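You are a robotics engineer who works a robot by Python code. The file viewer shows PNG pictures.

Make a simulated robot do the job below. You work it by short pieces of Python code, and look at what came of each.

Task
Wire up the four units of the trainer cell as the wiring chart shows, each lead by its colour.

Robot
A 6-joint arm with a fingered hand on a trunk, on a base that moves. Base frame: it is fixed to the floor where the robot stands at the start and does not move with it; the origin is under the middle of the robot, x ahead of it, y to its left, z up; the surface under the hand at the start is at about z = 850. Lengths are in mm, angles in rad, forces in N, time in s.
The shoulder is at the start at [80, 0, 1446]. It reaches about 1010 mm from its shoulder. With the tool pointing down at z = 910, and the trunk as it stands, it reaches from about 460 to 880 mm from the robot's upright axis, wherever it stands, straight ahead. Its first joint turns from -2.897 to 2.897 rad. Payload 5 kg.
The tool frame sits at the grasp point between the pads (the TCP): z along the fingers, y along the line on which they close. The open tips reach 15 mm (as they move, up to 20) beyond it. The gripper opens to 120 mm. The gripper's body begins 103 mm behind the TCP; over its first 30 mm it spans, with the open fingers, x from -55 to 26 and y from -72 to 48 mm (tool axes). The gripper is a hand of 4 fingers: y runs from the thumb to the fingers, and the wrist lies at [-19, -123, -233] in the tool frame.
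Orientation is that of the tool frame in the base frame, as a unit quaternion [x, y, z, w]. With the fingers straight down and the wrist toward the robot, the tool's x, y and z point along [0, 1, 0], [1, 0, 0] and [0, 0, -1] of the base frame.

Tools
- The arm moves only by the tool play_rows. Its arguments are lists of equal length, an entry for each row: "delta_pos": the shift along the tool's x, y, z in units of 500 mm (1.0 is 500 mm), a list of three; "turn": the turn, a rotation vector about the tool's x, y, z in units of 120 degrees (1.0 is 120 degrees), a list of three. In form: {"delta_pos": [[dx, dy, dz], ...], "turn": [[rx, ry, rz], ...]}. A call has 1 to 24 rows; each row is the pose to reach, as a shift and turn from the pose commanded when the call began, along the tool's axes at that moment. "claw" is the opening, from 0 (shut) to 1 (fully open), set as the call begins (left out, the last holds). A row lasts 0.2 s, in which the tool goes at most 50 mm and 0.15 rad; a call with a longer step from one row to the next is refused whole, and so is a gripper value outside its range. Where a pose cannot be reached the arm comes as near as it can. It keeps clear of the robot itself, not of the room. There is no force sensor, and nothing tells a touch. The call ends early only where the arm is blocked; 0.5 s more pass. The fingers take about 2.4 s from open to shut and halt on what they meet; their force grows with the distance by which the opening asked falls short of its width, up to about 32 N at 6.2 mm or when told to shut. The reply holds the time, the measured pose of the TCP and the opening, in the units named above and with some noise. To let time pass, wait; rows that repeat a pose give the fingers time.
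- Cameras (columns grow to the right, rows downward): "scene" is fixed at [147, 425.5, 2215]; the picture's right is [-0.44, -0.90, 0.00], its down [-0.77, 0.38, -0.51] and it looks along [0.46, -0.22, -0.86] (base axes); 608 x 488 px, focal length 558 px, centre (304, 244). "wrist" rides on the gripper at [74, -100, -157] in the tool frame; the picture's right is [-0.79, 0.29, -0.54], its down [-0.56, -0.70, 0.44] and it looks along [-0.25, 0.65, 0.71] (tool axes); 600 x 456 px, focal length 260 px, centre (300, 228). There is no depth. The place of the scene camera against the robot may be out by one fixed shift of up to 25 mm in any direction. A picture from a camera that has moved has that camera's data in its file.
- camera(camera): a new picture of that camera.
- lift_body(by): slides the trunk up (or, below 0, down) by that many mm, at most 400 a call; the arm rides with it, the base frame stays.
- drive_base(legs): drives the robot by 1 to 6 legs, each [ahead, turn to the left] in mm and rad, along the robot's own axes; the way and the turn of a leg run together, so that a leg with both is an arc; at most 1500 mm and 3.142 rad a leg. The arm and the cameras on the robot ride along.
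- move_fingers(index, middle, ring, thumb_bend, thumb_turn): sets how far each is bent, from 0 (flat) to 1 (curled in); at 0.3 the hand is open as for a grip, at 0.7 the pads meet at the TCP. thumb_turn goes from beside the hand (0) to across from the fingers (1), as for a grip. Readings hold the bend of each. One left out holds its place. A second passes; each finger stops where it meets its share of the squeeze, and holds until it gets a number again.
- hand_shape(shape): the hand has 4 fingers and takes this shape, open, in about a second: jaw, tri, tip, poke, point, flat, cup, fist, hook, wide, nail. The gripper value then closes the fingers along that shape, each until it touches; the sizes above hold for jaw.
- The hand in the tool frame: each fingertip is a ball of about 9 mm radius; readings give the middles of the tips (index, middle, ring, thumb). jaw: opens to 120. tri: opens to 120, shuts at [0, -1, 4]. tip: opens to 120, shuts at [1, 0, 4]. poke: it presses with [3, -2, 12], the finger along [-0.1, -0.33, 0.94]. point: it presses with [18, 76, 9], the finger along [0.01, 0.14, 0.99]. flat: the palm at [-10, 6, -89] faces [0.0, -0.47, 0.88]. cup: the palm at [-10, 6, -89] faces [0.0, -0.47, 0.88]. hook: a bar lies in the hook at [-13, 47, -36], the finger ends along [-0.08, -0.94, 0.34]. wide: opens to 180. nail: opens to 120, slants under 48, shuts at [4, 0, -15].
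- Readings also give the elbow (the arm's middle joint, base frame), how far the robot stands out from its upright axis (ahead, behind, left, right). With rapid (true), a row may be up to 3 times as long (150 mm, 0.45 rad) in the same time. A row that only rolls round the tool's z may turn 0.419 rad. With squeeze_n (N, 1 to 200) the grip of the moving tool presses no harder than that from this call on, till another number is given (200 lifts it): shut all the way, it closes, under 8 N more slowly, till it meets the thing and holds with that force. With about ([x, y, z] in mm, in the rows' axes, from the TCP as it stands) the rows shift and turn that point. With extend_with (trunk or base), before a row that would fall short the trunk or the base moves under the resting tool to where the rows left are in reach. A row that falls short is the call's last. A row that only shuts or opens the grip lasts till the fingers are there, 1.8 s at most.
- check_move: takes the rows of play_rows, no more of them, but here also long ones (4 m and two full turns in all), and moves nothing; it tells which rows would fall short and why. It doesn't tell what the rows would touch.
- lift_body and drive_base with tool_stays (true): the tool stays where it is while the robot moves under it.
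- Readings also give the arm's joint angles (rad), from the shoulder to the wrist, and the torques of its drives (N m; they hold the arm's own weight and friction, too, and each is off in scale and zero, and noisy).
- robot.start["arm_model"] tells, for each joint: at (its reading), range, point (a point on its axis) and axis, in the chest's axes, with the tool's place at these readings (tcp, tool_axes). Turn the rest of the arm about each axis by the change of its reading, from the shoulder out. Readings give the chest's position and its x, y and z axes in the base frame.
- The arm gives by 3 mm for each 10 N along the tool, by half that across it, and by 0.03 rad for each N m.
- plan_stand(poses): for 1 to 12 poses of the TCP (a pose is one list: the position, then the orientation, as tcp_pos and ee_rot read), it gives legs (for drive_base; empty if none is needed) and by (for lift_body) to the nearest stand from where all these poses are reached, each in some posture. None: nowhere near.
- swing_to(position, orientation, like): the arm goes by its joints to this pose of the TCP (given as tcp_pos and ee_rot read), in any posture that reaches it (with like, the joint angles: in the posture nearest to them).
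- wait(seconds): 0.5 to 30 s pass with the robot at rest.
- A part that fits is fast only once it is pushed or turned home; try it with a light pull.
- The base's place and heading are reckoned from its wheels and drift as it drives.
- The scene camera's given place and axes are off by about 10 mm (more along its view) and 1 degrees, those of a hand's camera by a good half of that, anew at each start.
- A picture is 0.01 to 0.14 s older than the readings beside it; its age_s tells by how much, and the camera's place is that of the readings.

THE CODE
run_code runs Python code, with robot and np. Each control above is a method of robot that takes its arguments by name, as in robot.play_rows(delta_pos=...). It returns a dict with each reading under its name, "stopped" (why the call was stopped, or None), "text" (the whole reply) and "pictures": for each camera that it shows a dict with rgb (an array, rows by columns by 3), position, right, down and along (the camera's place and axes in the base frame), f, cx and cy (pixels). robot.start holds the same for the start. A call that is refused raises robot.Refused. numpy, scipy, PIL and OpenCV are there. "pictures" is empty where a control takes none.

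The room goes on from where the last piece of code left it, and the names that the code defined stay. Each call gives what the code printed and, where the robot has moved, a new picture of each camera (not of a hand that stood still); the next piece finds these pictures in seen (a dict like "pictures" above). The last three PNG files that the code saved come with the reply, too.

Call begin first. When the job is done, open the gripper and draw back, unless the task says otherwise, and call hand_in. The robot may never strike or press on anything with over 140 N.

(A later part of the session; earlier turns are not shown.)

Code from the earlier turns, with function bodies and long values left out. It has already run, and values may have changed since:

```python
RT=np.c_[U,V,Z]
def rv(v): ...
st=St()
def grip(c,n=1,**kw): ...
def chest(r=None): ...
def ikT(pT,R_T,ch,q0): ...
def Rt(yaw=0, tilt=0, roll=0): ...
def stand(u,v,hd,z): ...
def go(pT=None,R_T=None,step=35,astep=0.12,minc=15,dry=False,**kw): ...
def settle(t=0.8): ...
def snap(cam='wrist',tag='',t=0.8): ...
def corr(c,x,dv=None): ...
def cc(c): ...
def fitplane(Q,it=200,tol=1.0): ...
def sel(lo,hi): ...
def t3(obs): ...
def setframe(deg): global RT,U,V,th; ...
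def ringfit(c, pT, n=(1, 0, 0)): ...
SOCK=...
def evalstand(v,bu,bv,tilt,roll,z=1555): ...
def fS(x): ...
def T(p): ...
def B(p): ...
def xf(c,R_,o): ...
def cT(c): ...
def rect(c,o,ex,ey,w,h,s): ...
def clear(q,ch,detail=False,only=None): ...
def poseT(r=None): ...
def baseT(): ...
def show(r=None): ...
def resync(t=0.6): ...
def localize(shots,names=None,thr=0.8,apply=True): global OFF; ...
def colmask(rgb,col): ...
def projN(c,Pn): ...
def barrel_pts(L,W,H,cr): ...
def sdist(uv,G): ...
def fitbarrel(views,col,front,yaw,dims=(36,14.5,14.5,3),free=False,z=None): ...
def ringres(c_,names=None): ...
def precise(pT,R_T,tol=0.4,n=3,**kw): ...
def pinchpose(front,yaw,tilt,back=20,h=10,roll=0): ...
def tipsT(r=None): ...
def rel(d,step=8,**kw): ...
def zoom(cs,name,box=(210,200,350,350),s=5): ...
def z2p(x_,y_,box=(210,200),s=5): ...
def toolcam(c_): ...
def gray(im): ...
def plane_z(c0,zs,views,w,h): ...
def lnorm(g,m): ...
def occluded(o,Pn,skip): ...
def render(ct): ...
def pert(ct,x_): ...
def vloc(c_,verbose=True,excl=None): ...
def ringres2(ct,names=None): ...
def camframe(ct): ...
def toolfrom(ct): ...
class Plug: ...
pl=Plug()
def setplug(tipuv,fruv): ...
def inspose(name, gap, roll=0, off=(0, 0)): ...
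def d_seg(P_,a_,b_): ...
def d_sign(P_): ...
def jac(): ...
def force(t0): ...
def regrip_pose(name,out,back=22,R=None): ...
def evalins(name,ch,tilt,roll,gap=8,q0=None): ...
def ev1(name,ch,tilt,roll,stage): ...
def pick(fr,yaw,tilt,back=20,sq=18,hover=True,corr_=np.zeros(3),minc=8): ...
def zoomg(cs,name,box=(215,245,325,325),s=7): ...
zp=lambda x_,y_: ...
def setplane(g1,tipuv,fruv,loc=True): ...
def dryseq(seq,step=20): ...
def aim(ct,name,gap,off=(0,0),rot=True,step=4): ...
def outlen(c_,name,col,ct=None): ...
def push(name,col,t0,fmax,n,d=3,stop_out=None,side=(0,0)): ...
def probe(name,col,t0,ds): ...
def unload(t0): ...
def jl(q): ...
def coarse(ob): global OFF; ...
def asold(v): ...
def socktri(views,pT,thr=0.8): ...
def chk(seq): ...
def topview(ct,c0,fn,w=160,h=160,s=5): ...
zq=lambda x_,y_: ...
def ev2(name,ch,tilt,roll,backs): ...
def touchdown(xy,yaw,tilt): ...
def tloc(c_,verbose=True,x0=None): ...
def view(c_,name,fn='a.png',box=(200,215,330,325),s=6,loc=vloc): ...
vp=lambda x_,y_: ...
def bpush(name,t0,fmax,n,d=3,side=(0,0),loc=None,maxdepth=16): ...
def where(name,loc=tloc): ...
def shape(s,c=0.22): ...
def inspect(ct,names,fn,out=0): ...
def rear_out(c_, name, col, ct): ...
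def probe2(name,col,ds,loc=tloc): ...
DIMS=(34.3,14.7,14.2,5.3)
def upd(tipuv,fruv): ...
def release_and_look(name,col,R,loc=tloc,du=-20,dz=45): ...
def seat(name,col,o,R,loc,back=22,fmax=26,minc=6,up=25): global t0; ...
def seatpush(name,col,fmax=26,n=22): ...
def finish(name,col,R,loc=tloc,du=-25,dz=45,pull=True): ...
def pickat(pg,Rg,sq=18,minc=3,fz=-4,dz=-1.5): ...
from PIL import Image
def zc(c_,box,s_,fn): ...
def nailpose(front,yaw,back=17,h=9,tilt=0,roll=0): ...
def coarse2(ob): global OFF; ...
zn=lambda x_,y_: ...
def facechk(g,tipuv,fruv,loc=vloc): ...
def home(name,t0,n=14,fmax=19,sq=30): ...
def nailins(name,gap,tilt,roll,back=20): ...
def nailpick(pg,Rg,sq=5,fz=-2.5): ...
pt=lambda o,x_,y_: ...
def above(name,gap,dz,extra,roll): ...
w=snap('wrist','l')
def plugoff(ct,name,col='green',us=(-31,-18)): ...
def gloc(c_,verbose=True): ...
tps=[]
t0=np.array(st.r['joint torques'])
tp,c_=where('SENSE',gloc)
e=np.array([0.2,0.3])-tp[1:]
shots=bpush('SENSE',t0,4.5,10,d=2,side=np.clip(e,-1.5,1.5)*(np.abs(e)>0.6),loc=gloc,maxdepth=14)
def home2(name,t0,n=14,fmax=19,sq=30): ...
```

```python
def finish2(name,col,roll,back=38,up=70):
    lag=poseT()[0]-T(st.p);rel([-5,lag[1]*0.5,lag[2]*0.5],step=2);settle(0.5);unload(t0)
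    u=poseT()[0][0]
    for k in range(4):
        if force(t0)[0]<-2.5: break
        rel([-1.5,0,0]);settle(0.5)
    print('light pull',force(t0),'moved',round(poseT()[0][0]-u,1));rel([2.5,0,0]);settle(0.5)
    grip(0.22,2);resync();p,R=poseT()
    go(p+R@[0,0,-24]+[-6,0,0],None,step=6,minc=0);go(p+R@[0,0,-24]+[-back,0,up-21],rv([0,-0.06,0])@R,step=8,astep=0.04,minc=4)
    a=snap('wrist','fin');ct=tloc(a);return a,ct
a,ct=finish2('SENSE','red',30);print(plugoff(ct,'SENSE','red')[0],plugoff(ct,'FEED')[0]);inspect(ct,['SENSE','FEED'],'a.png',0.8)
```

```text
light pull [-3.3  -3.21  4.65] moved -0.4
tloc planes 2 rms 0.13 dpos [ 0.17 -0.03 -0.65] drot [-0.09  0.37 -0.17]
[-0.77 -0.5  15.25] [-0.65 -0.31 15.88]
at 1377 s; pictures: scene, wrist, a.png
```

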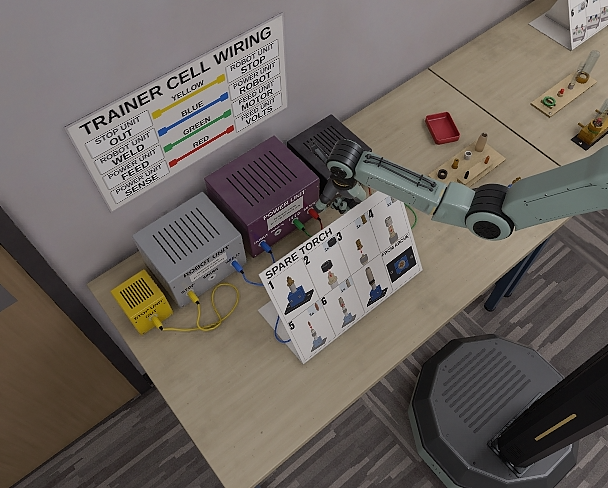

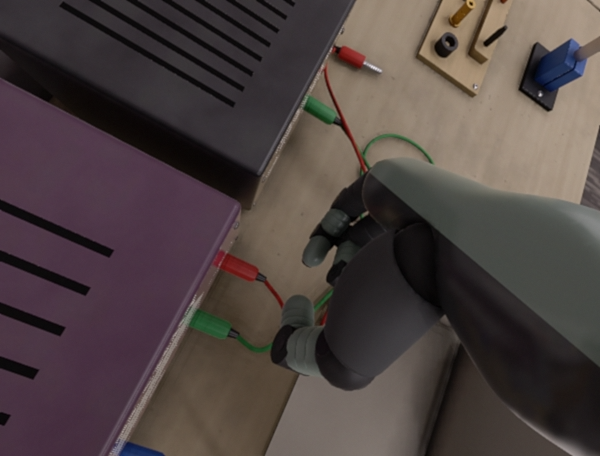

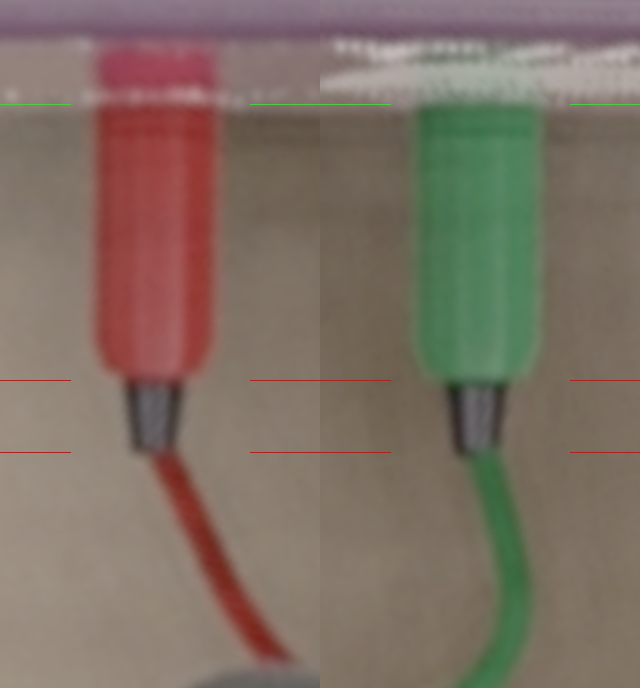

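```python
resync();seq=[([872,-175,1030],Rt(0,15,28)),([885,-220,1120],Rt(0,23,18)),([900,-450,1100],Rt(10,20,5))]
dryseq(seq)
for p_,R_ in seq: go(p_,R_,step=14,astep=0.06,minc=8)
w=snap('wrist','r');tv=topview(cT(w),[870,-450],'a.png',240,240,4)
for bu,bv in((220,-445),(190,-445),(220,-520),(170,-500)):
  for chz in(1560,1530):
    ch=stand(bu,bv,0,chz);out=[]
    for tilt in(5,8):
      for roll in(8,15,20):
        q=np.array([-0.3,0.6,0,0.7,-0.2,-1,1.7]);o=[]
        for g_ in(9,-33):
            q,e=ikT(*nailins('VOLTS',g_,tilt,roll,back=22),ch,q);o.append((e,q[3],clear(q,ch,only=1)[0]))
        out.append((tilt,roll,o[0][2],round(float(o[1][1]),2)))
    print(bu,bv,chz,out)
```

```text
[ 872 -175 1030] (20, 'palm', 'sign') 0.0 0.07 [-0.52  0.5   0.    1.42 -0.26 -1.81  2.15]
[ 885 -220 1120] (22, 'palm', 'sign') 0.0 0.05 [-0.54  0.53  0.    1.59 -0.52 -1.97  2.05]
[ 900 -450 1100] (70, 'fing', 'sign') 0.0 0.05 [-0.17  0.37  0.    1.77 -0.57 -1.76  1.47]
220 -445 1560 [(5, 8, 1, 0.21), (5, 15, 4, 0.38), (5, 20, 5, 0.56), (8, 8, -7, 0.21), (8, 15, -3, 0.53), (8, 20, -1, 0.66)]
220 -445 1530 [(5, 8, -7, 0.43), (5, 15, -3, 0.66), (5, 20, -1, 0.76), (8, 8, -14, 0.56), (8, 15, -9, 0.74), (8, 20, -7, 0.83)]
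190 -445 1560 [(5, 8, 12, 0.21), (5, 15, 11, 0.21), (5, 20, 11, 0.21), (8, 8, 0, 0.21), (8, 15, 3, 0.21), (8, 20, 4, 0.21)]
190 -445 1530 [(5, 8, 0, 0.21), (5, 15, 2, 0.21), (5, 20, 3, 0.42), (8, 8, -9, 0.21), (8, 15, -5, 0.38), (8, 20, -3, 0.56)]
220 -520 1560 [(5, 8, 12, 0.21), (5, 15, 14, 0.21), (5, 20, 13, 0.21), (8, 8, 5, 0.21), (8, 15, 5, 0.21), (8, 20, 6, 0.21)]
220 -520 1530 [(5, 8, 5, 0.21), (5, 15, 5, 0.21), (5, 20, 5, 0.38), (8, 8, -5, 0.21), (8, 15, -3, 0.21), (8, 20, -2, 0.53)]
170 -500 1560 [(5, 8, -1, 0.21), (5, 15, 10, 0.21), (5, 20, 17, 0.21), (8, 8, -8, 0.21), (8, 15, 3, 0.21), (8, 20, 10, 0.21)]
170 -500 1530 [(5, 8, 6, 0.21), (5, 15, 17, 0.21), (5, 20, 16, 0.21), (8, 8, -1, 0.21), (8, 15, 8, 0.21), (8, 20, 6, 0.21)]
at 1386 s; pictures: scene, wrist, a.png
```

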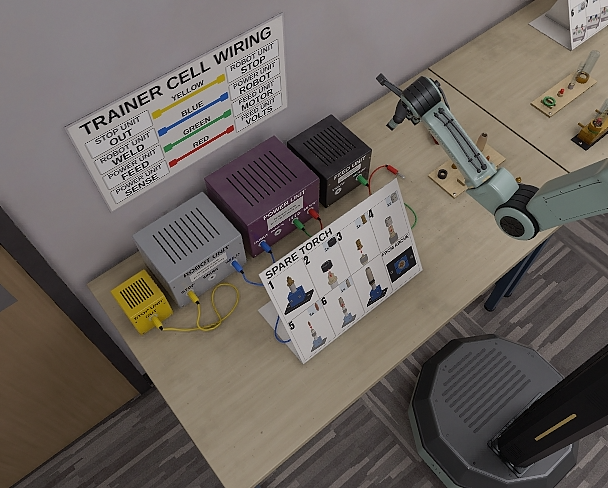

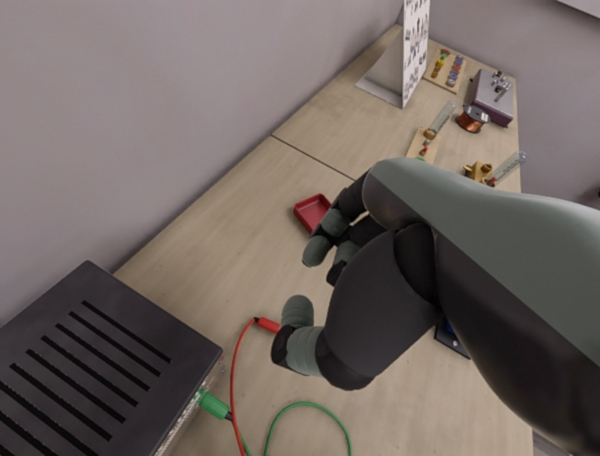

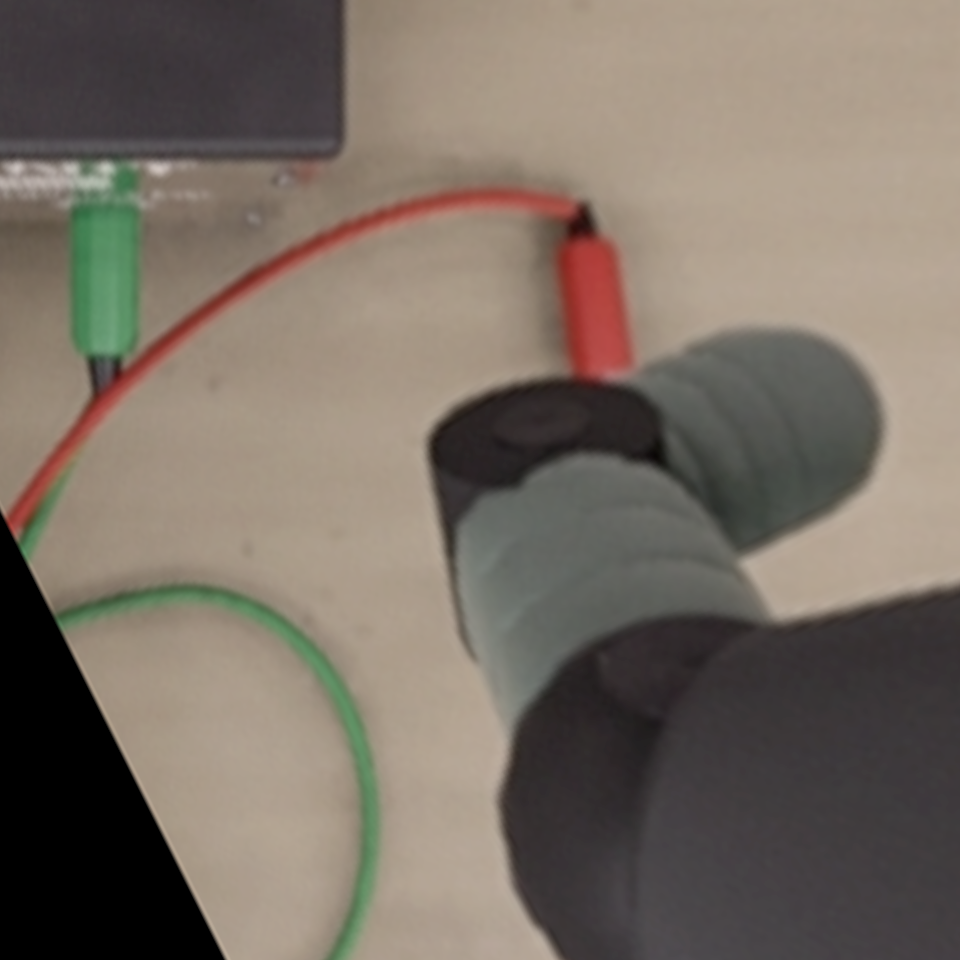

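```python
b_=baseT();pg,Rg=nailpose([896,-481],187,back=21,tilt=4)
for chz in(1480,1440,1400):
    ch=stand(*b_[0],b_[1],chz);q=np.array([0.2,0.6,0,0.9,0.6,-1.6,-1.7]);o=[]
    for dz in(0,40,90):
        q,e=ikT(pg+[0,0,dz],Rg,ch,q);o.append((q[[3,5,6]].round(2).tolist(),round(e,1),clear(q,ch)))
    print(chz,o)
```

```text
1480 [([0.21, -1.4, -2.06], np.float64(35.0), (12, 'fing', 'table')), ([0.21, -1.47, -2.03], np.float64(20.0), (15, 'fing', 'feed')), ([0.21, -1.56, -1.99], np.float64(3.2), (17, 'fing', 'feed'))]
1440 [([0.21, -1.47, -2.03], np.float64(20.0), (6, 'fing', 'table')), ([0.21, -1.54, -2.0], np.float64(6.4), (16, 'fing', 'feed')), ([0.56, -1.77, -1.85], np.float64(0.0), (17, 'fing', 'feed'))]
1400 [([0.21, -1.54, -2.0], np.float64(6.4), (1, 'fing', 'table')), ([0.5, -1.73, -1.88], np.float64(0.0), (17, 'fing', 'feed')), ([0.73, -1.88, -1.77], np.float64(0.0), (17, 'fing', 'feed'))]
at 1386 s; pictures: none, as the robot has not moved
```

```python
seq=[([880,-480,1060],Rt(95,0,-10)),([860,-490,1050],Rt(150,-8,-5)),([880,-485,1040],Rt(187,-12,0))]
dryseq(seq)
for p_,R_ in seq: go(p_,R_,step=20,astep=0.12,minc=12)
robot.lift_body(by=-95);resync();print(poseT()[0],clear(np.array(st.r['joint angles']),chest()))
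ch=stand(*b_[0],b_[1],1365);q,e=ikT(*poseT(),ch,np.array(st.r['joint angles']));print(q,e,clear(q,ch,True))
robot.lift_body(by=1365-st.r['chest position'][2],tool_stays=True);resync()
seq=[([935,-478,925],Rt(187,0,0))];dryseq(seq)
w=snap('wrist','r');tv=topview(cT(w),[890,-480],'a.png')
```

```text
[ 880 -480 1060] (111, 'fing', 'feed') 0.0 0.12 [ 0.15  0.17  0.    1.89  0.19 -1.26 -0.23]
[ 860 -490 1050] (107, 'fing', 'feed') 0.0 0.12 [ 0.32  0.35  0.    1.64  0.69 -1.65 -1.24]
[ 880 -485 1040] (97, 'fing', 'feed') 0.0 0.09 [ 0.28  0.56  0.    1.28  0.7  -1.87 -1.84]
[ 880.33 -484.21  944.6 ] (50, 'fing', 'feed')
[ 0.28  0.62  0.    1.41  0.76 -2.01 -1.71] 2.7245467661707323 [(48, 'fing', 'feed'), (77, 'palm', 'feed'), (78, 'upper', 'torch')]
[ 935 -478  925] (18, 'fing', 'feed') 0.0 0.25 [ 0.22  0.9   0.    0.8   0.64 -1.89 -1.77]
at 1398 s; pictures: scene, wrist, a.png
```

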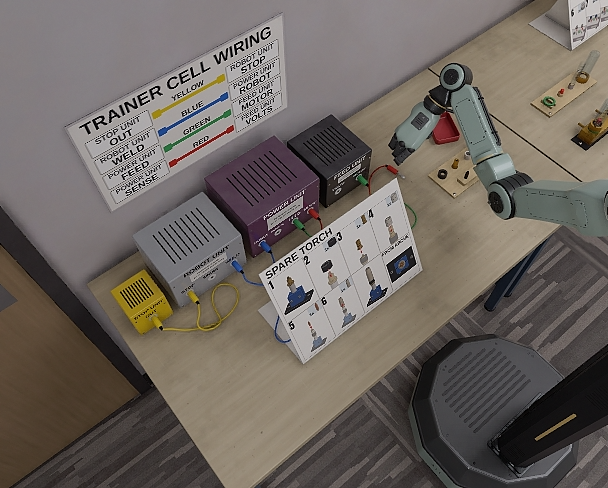

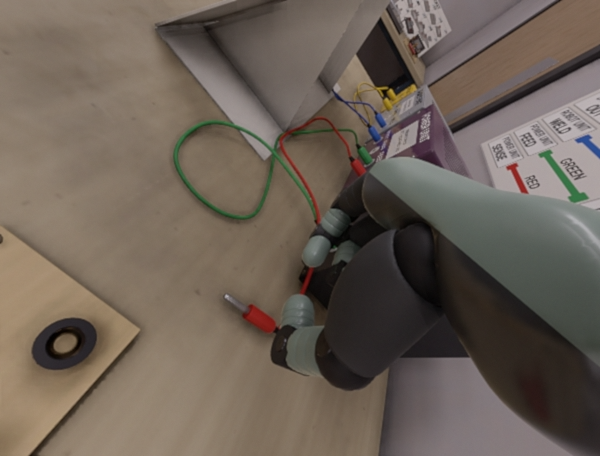

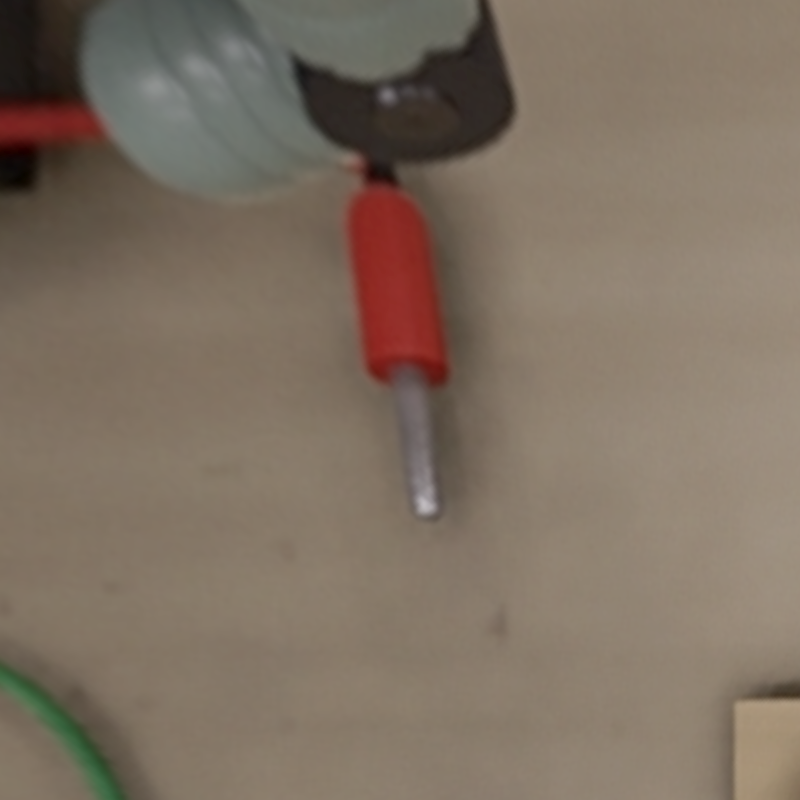

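```python
fr,yaw,_=fitbarrel([cT(w)],'red',[896,-481.6,856.3],187.5,dims=DIMS,z=856.3);print(fr,yaw)
fr=np.array([896,-481.4,856.3]);yaw=187.4
pg,Rg=nailpose(fr,yaw,back=21,tilt=4)
dryseq([(pg+[0,0,45],Rg),(pg,Rg)])
resync();go(pg+[0,0,45],Rg,step=10,astep=0.05,minc=8)
g0,g1,g2=nailpick(pg,Rg)
if g1 is not None:
    grip(0.0,3,squeeze_n=20);g3=snap('wrist','g3');print(st.r['grip_width'],st.r['fingertips'])
    zoomg([g0,g1],'a.png',(215,225,325,325),7);zoomg([g2,g3],'b.png',(215,225,325,325),7)
```

```text
[ 896.07 -481.54  856.3 ] 188.49266783941323
[ 919. -478.  888.] (17, 'fing', 'feed') 0.0 0.26 [ 0.22  0.91  0.    0.67  0.6  -1.84 -1.81]
[ 919. -478.  843.] (-1, 'thumb2', 'table') 0.0 0.13 [ 0.22  0.99  0.    0.38  0.58 -1.66 -1.93]
[-1.37 -1.84  3.41] [-0.56 -0.17 -0.3 ] [0. 0. 0. 0. 0. 0.]
[-1.35 -2.76  3.11] [-1.17 -0.78 -0.26] [0. 0. 0. 0. 0. 0.]
[-0.9  -0.51 -0.09] [-0.69 -0.01  0.01] [0. 0. 0. 0. 0. 0.]
[ 0.41 -2.09 -1.19] [-1.71 -0.77 -0.02] [0. 0. 0. 0. 0. 0.]
[ 0.45 -1.9  -1.59] [-0.72 -1.44 -1.54] [-0.4 -1.2  0.   0.   0.   0. ]
12.7 [[4.4, 12.9, -16.3], [-10.4, -2.7, -67.2], [-32.9, -6.4, -76.4], [3.9, -17.9, -17.5]] [-1.57 -0.71  0.04]
12.4 [[4.8, 14.0, -14.6], [-10.4, -2.7, -67.2], [-33.1, -6.2, -76.0], [3.9, -17.9, -17.5]]
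8.0 [[5.4, 11.8, -15.6], [-11.7, -3.4, -69.2], [-33.4, -4.5, -77.2], [1.6, -16.5, -16.6]]
at 1418 s; pictures: scene, wrist, a.png, b.png
```

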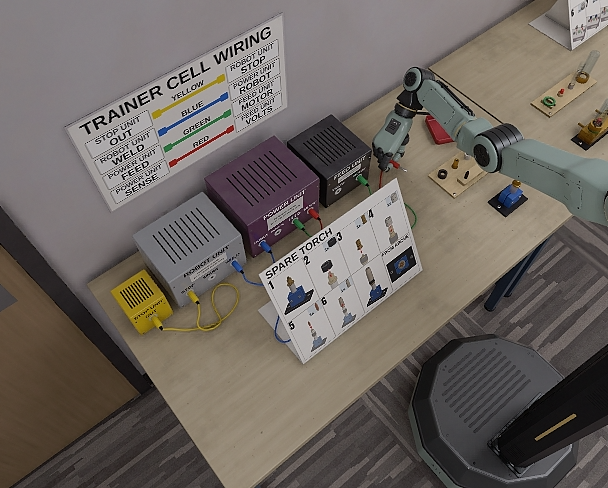

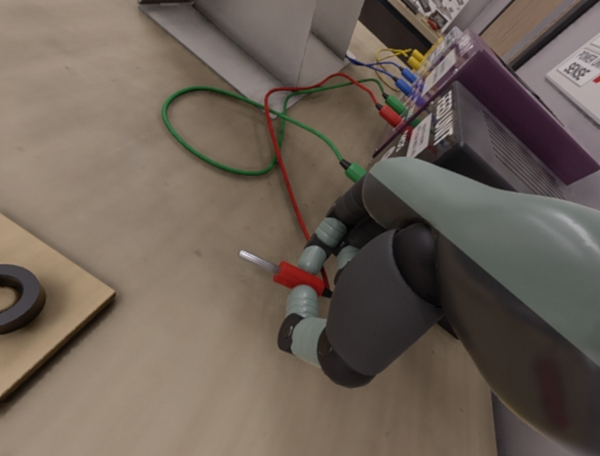

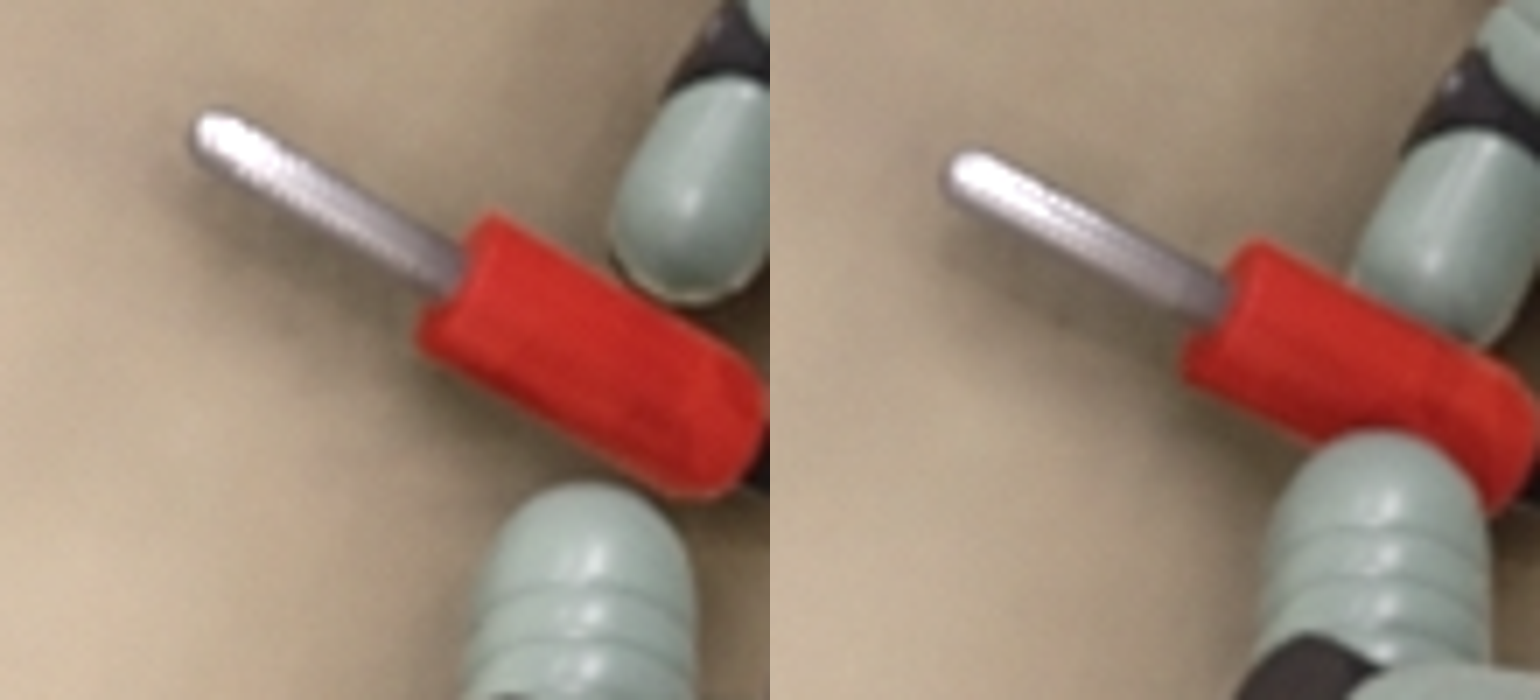

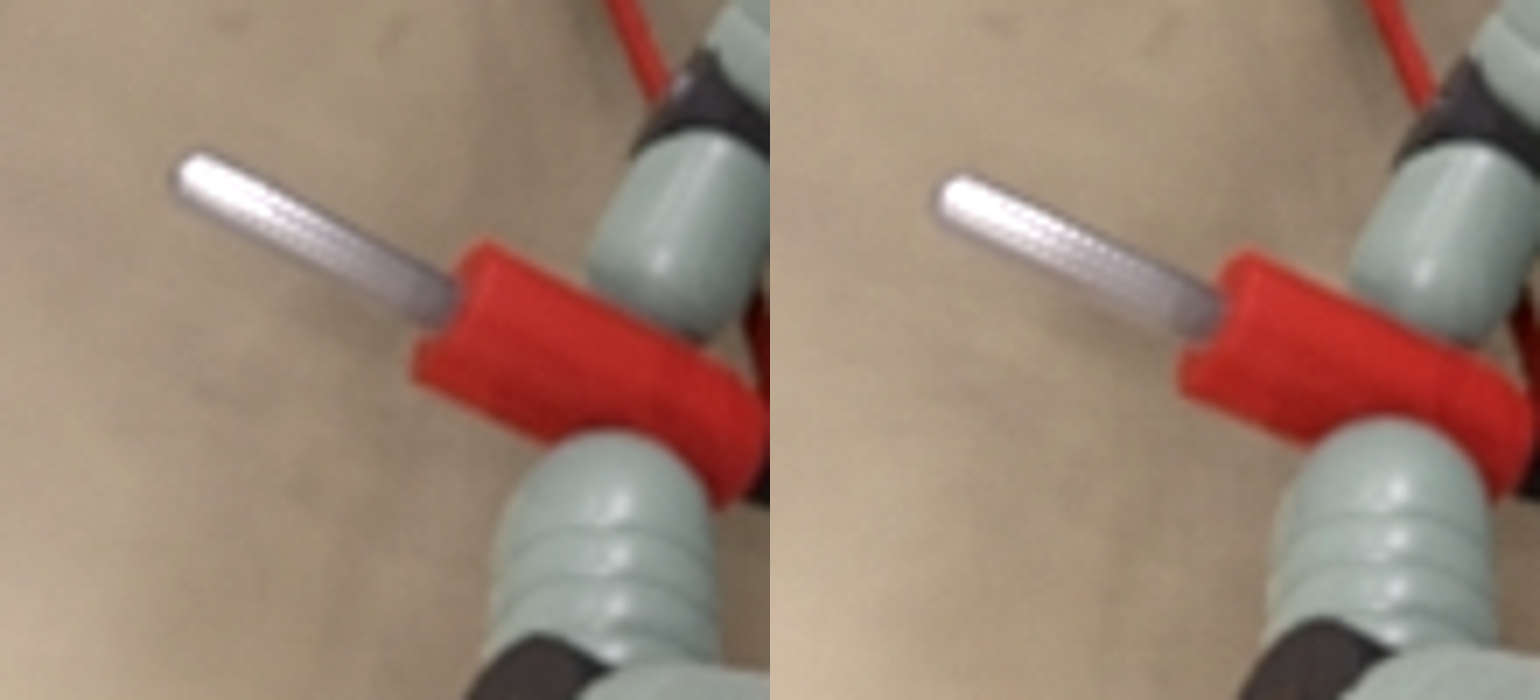

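```python
facechk(g1,zq(172,168),zq(448,310),loc=None)
setplane(g1,zq(172,168),zq(448,310),loc=False);setplug(zq(163,190),zq(443,323));gR=g3
resync();go([895,-490,905],Rt(187,-2,0),step=8,astep=0.04,minc=8)
robot.lift_body(by=1559-st.r['chest position'][2]);resync();print(poseT()[0],st.r['chest position'])
seq=[([870,-490,1100],Rt(150,-6,-5)),([880,-470,1100],Rt(95,4,-10)),([890,-440,1100],Rt(45,15,-5)),([890,-400,1100],Rt(3,21,5))]
dryseq(seq);ss=[]
for p_,R_ in seq: go(p_,R_,step=10,astep=0.07,minc=12);ss.append(snap('wrist','d',0.5))
Image.fromarray(np.vstack([np.hstack([k['rgb'] for k in ss[:2]]),np.hstack([k['rgb'] for k in ss[2:]])])).save('c.png');zoomg([gR,ss[-1]],'a.png',(215,225,325,325),7)
```

```text
858 len 29.7 axis tool [ 0.99 -0.1   0.01] yaw -166.7 face angle -18.7
856.3 len 29.5 axis tool [ 1.   -0.07  0.06] yaw -168.6 face angle -14.8
854 len 29.3 axis tool [ 0.99 -0.02  0.14] yaw -171.4 face angle -9.6
852.3 len 29.4 axis tool [0.98 0.02 0.2 ] yaw -173.4 face angle -5.7
in hand: tip [ 56.11  -6.73 -11.19] front [ 26.76  -4.75 -13.08] len 29.5 axis [ 1.   -0.07  0.06]
in hand: tip [ 55.82  -9.2  -11.21] front [ 26.72  -6.27 -13.08] len 29.3 axis [ 0.99 -0.1   0.06]
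[ 893.82 -489.66 1088.  ] [256.3, -405.0, 1556.7]
[ 870 -490 1100] (129, 'fing', 'feed') 0.0 0.09 [ 0.32  0.42  0.    1.63  0.7  -1.72 -1.17]
[ 880 -470 1100] (138, 'fing', 'feed') 0.0 0.11 [ 0.17  0.2   0.    1.92  0.25 -1.33 -0.2 ]
[ 890 -440 1100] (122, 'thumb', 'sign') 0.0 0.13 [-0.12  0.22  0.    1.9  -0.41 -1.45  0.89]
[ 890 -400 1100] (103, 'palm', 'sign') 0.0 0.11 [-0.3   0.38  0.    1.69 -0.65 -1.82  1.7 ]
at 1438 s; pictures: scene, wrist, c.png, a.png
```

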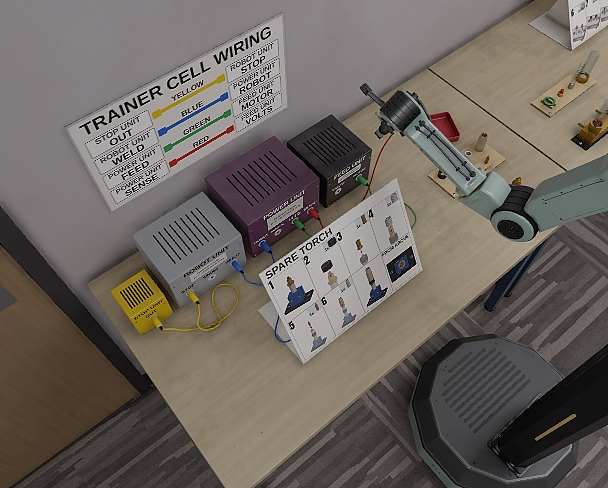

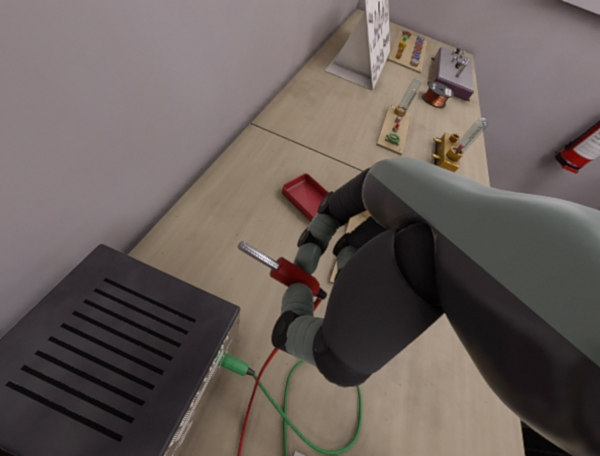

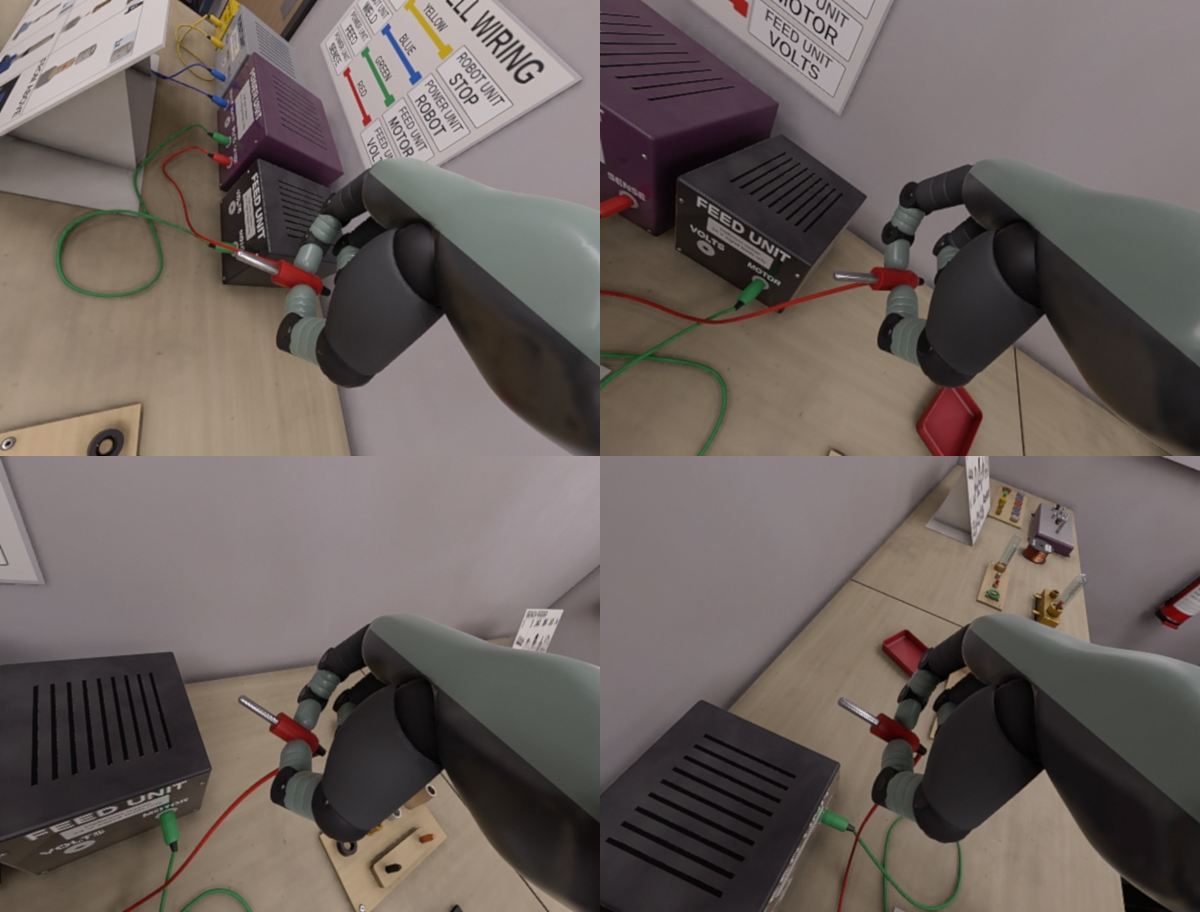

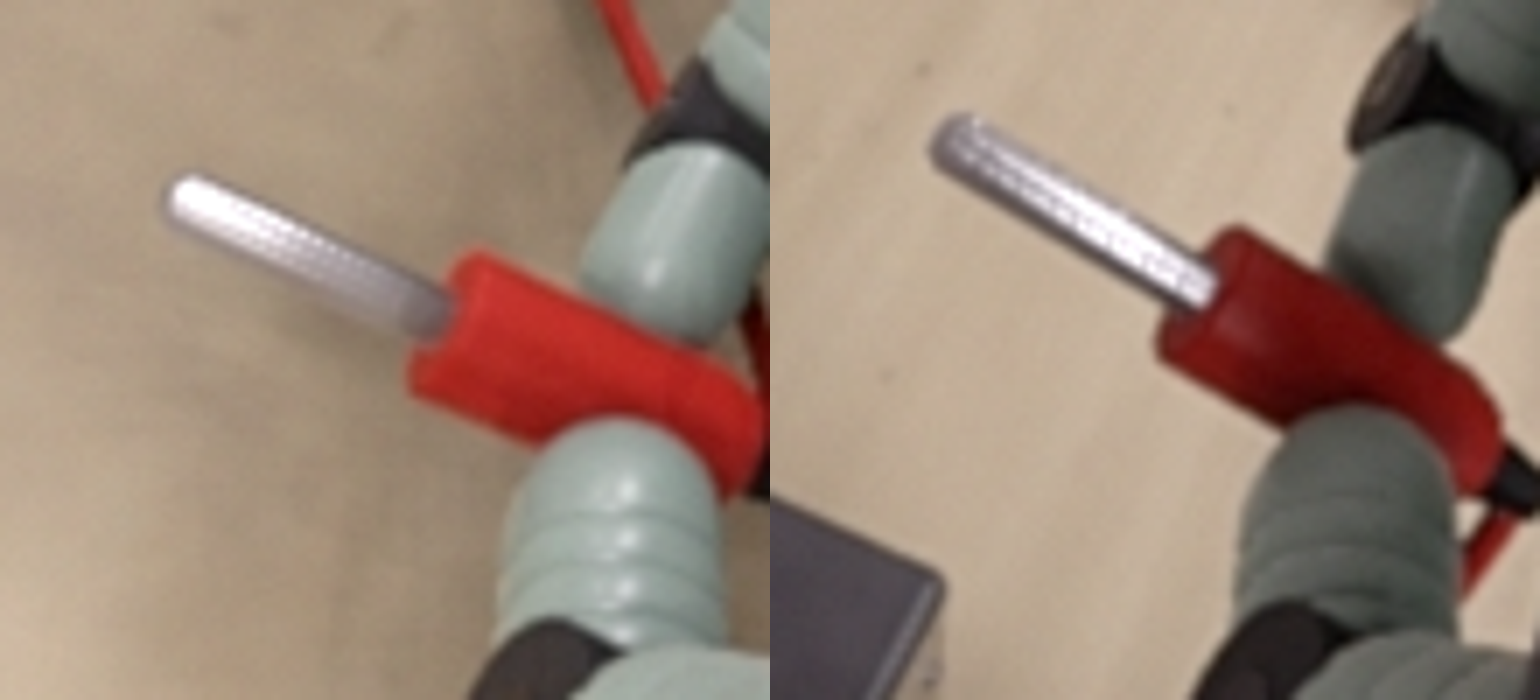

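```python
print(st.r['fingertips'])
R=Rt(0,4,0);seq=[([890,-440,1010],Rt(0,14,0)),([888,-468,920],R),([888,-470,865],R)]
dryseq(seq+[([888,-470,846],R)])
for p_,R_ in seq[:2]: go(p_,R_,step=10,astep=0.05,minc=8)
w=snap('wrist','d',0.5);tloc(w);precise(*[np.array(k,float) for k in seq[2]],step=6,tol=1,n=1,minc=5);b2=snap('wrist','d',0)
rel([0,0,-17],step=3);b3=snap('wrist','d',0.6);print(poseT()[0],st.r['grip_width'])
grip(0.22,2);b4=snap('wrist','d',1.0);resync()
zoomg([b3,b4],'a.png',(215,225,325,325),7)
```

```text
[[7.6, 10.9, -15.0], [-11.7, -3.4, -69.2], [-32.5, -4.7, -78.4], [6.5, -17.5, -16.6]]
[ 890 -440 1010] (49, 'thumb2', 'feed') 0.0 0.07 [-0.25  0.39  0.    1.41 -0.69 -1.7   1.77]
[ 888 -468  920] (32, 'thumb', 'feed') 0.0 0.1 [-0.19  0.48  0.    1.01 -0.65 -1.56  1.8 ]
[ 888 -470  865] (20, 'cam', 'feed') 0.0 0.11 [-0.18  0.55  0.    0.74 -0.66 -1.39  1.93]
[ 888 -470  846] (1, 'cam', 'feed') 0.0 0.14 [-0.18  0.59  0.    0.59 -0.67 -1.32  1.99]
tloc planes 1 rms 0.38 dpos [-0.04  0.68  0.4 ] drot [ 0.23  0.06 -0.02]
[ 886.62 -472.62  846.8 ] 6.4
at 1453 s; pictures: scene, wrist, a.png
```

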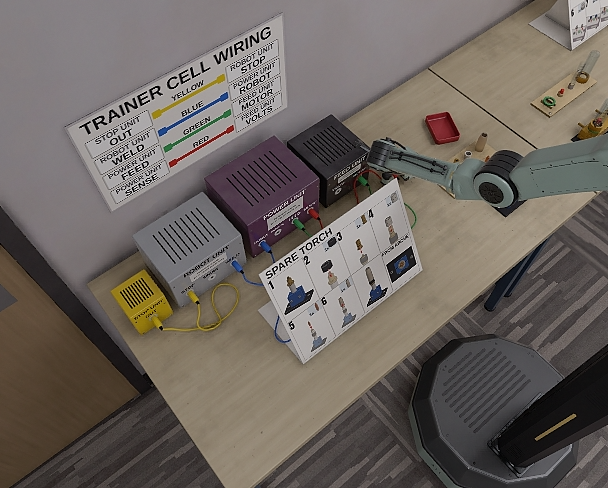

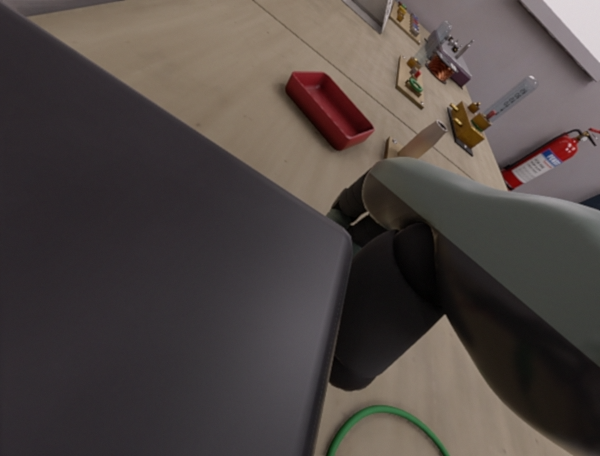

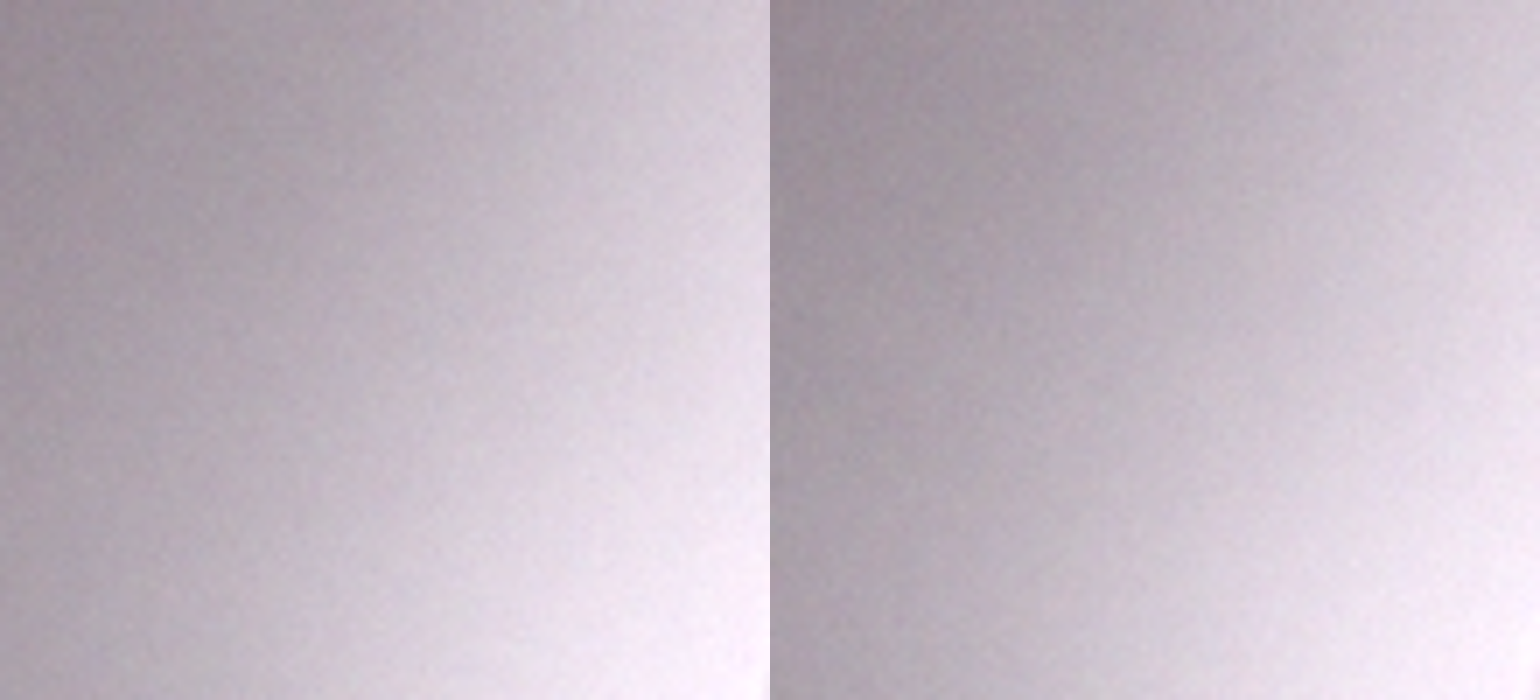

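```python
rel([0,0,30],step=6);resync();go([850,-490,925],Rt(15,6,0),step=10,minc=8)
w=snap('wrist','r');ct=cT(w);tv=topview(ct,[880,-470],'a.png')
```

```text
at 1457 s; pictures: scene, wrist, a.png
```

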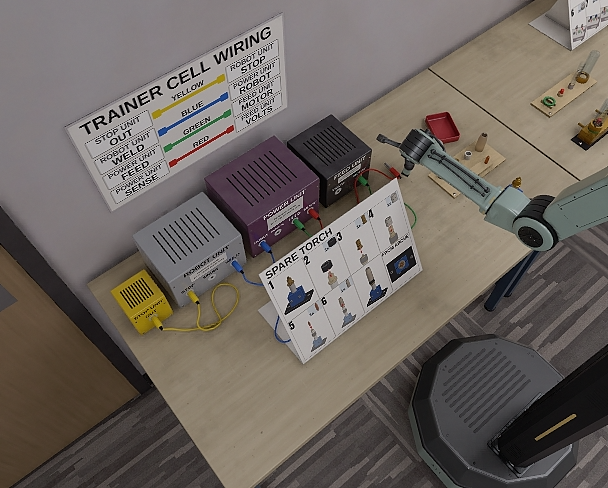

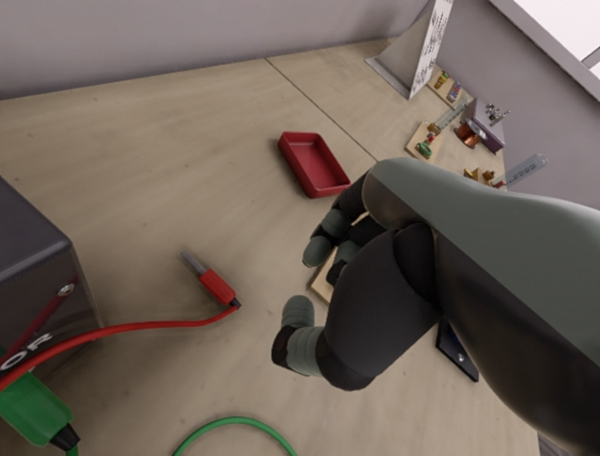

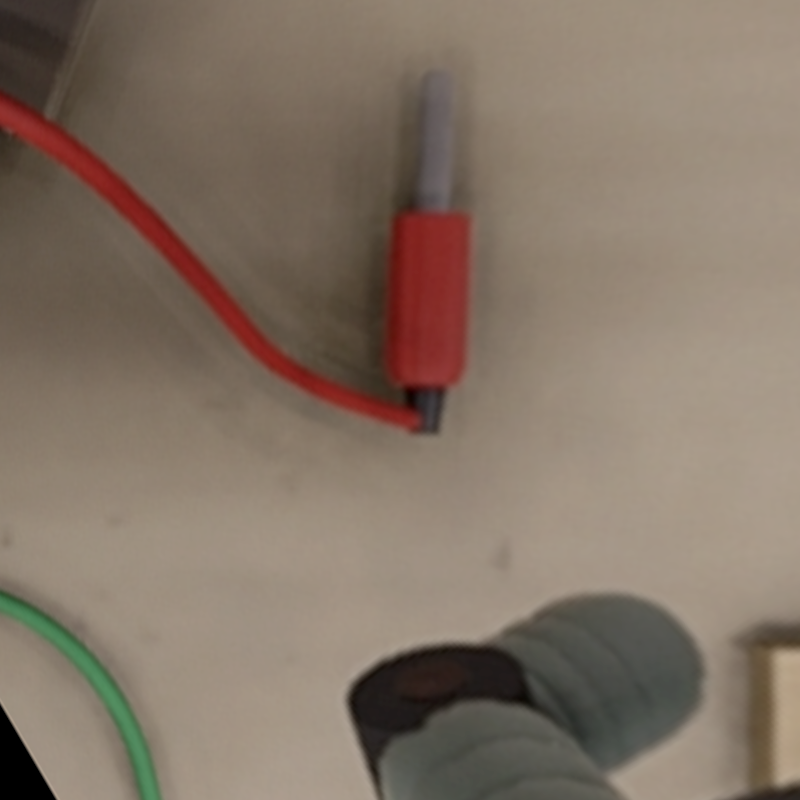

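```python
fr,yaw,_=fitbarrel([ct],'red',[917.4,-476.4,856.3],-2,dims=DIMS,z=856.3);print(fr,yaw)
go([860,-490,950],Rt(8,5,0),step=10,minc=8);shape('tri')
pg,Rg=pinchpose(fr,yaw,3,back=16,h=11.5)
dryseq([(pg+[0,0,45],Rg),(pg,Rg)])
ch=chest()
for rl in(18,24,30): print(rl,ev2('VOLTS',ch,3,rl,[(55,5),(31,5)]),ev2('VOLTS',ch,10,rl,[(38,0),(20,0)]))
resync();go(pg+[0,0,45],Rg,step=10,minc=8);w=snap('wrist','r');tv=topview(tloc(w),[880,-470],'a.png')
```

```text
[ 916.71 -476.39  856.3 ] -2.1958707652884377
[ 899. -477.  911.] (25, 'thumb', 'feed') 0.0 0.2 [-0.17  0.56  0.    0.86 -0.64 -1.53  1.85]
[ 899. -477.  866.] (20, 'cam', 'feed') 0.0 0.12 [-0.17  0.64  0.    0.57 -0.66 -1.36  1.98]
18 [(0.92, 25, [(34, 'palm')]), (0.76, 37, [(11, 'palm')])] [(0.94, 14, []), (0.82, 21, [(12, 'palm')])]
24 [(0.99, 25, [(34, 'palm')]), (0.84, 35, [(10, 'palm')])] [(1.01, 14, []), (0.9, 21, [(12, 'palm')])]
30 [(1.04, 24, [(34, 'palm')]), (0.9, 34, [(10, 'palm')])] [(1.05, 13, []), (0.96, 20, [(12, 'palm')])]
Traceback (most recent call last):
  File "code194", line 7, in <module>
    resync();go(pg+[0,0,45],Rg,step=10,minc=8);w=snap('wrist','r');tv=topview(tloc(w),[880,-470],'a.png')
                                                                              ~~~~^^^
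  File "code73", line 23, in tloc
    s=least_squares(f,x_,jacf,x_scale=sc,max_nfev=8);x_=s.x
  File "code73", line 19, in f
    return np.r_[np.concatenate([hp(rect(ct,o,[0,-1,0],[-1,0,0],w,h,S_),extra=0.6)-rf for o,w,h,hp,rf in data])/6,y_[:3]/2,y_[3:]/0.003]
                 ~~~~~~~~~~~~~~^^^^^^^^^^^^^^^^^^^^^^^^^^^^^^^^^^^^^^^^^^^^^^^^^^^^^^^^^^^^^^^^^^^^^^^^^^^^^^^^
ValueError: need at least one array to concatenate
at 1465 s; pictures: scene, wrist
```

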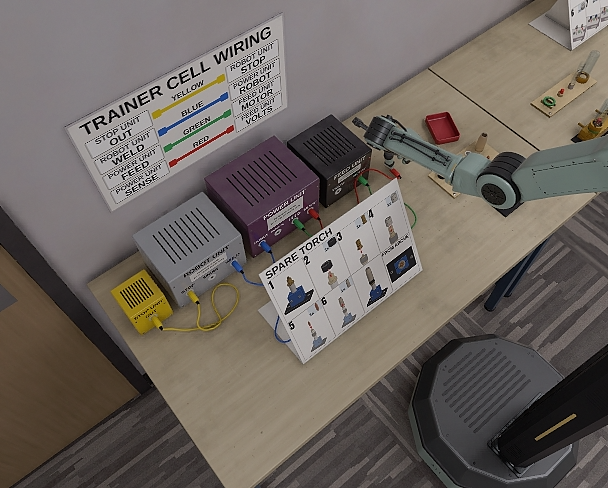

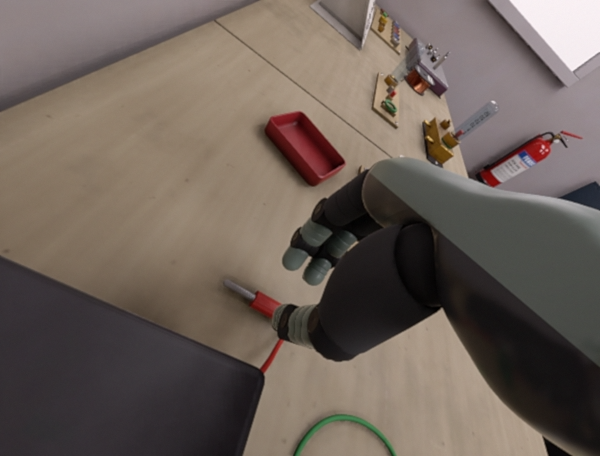

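```python
tv=topview(cT(w),[880,-470],'c.png')
g0,g1,g2=pickat(pg,Rg,sq=20)
zoomg([g0,g1],'a.png',(215,225,325,325),7);zoomg([g1,g2],'b.png',(215,225,325,325),7)
```

```text
down [ 0.13 -0.9  -1.83] F [0.11 0.01 0.08]
8.5 [[11.3, 12.1, 5.8], [-10.6, 12.5, 5.5], [-32.3, -5.3, -77.1], [0.6, -14.8, 2.3]]
8.4 [[11.3, 12.1, 5.8], [-11.3, 12.9, 3.5], [-32.3, -5.3, -77.1], [0.6, -14.8, 2.3]]
at 1478 s; pictures: scene, wrist, c.png, a.png, b.png
```

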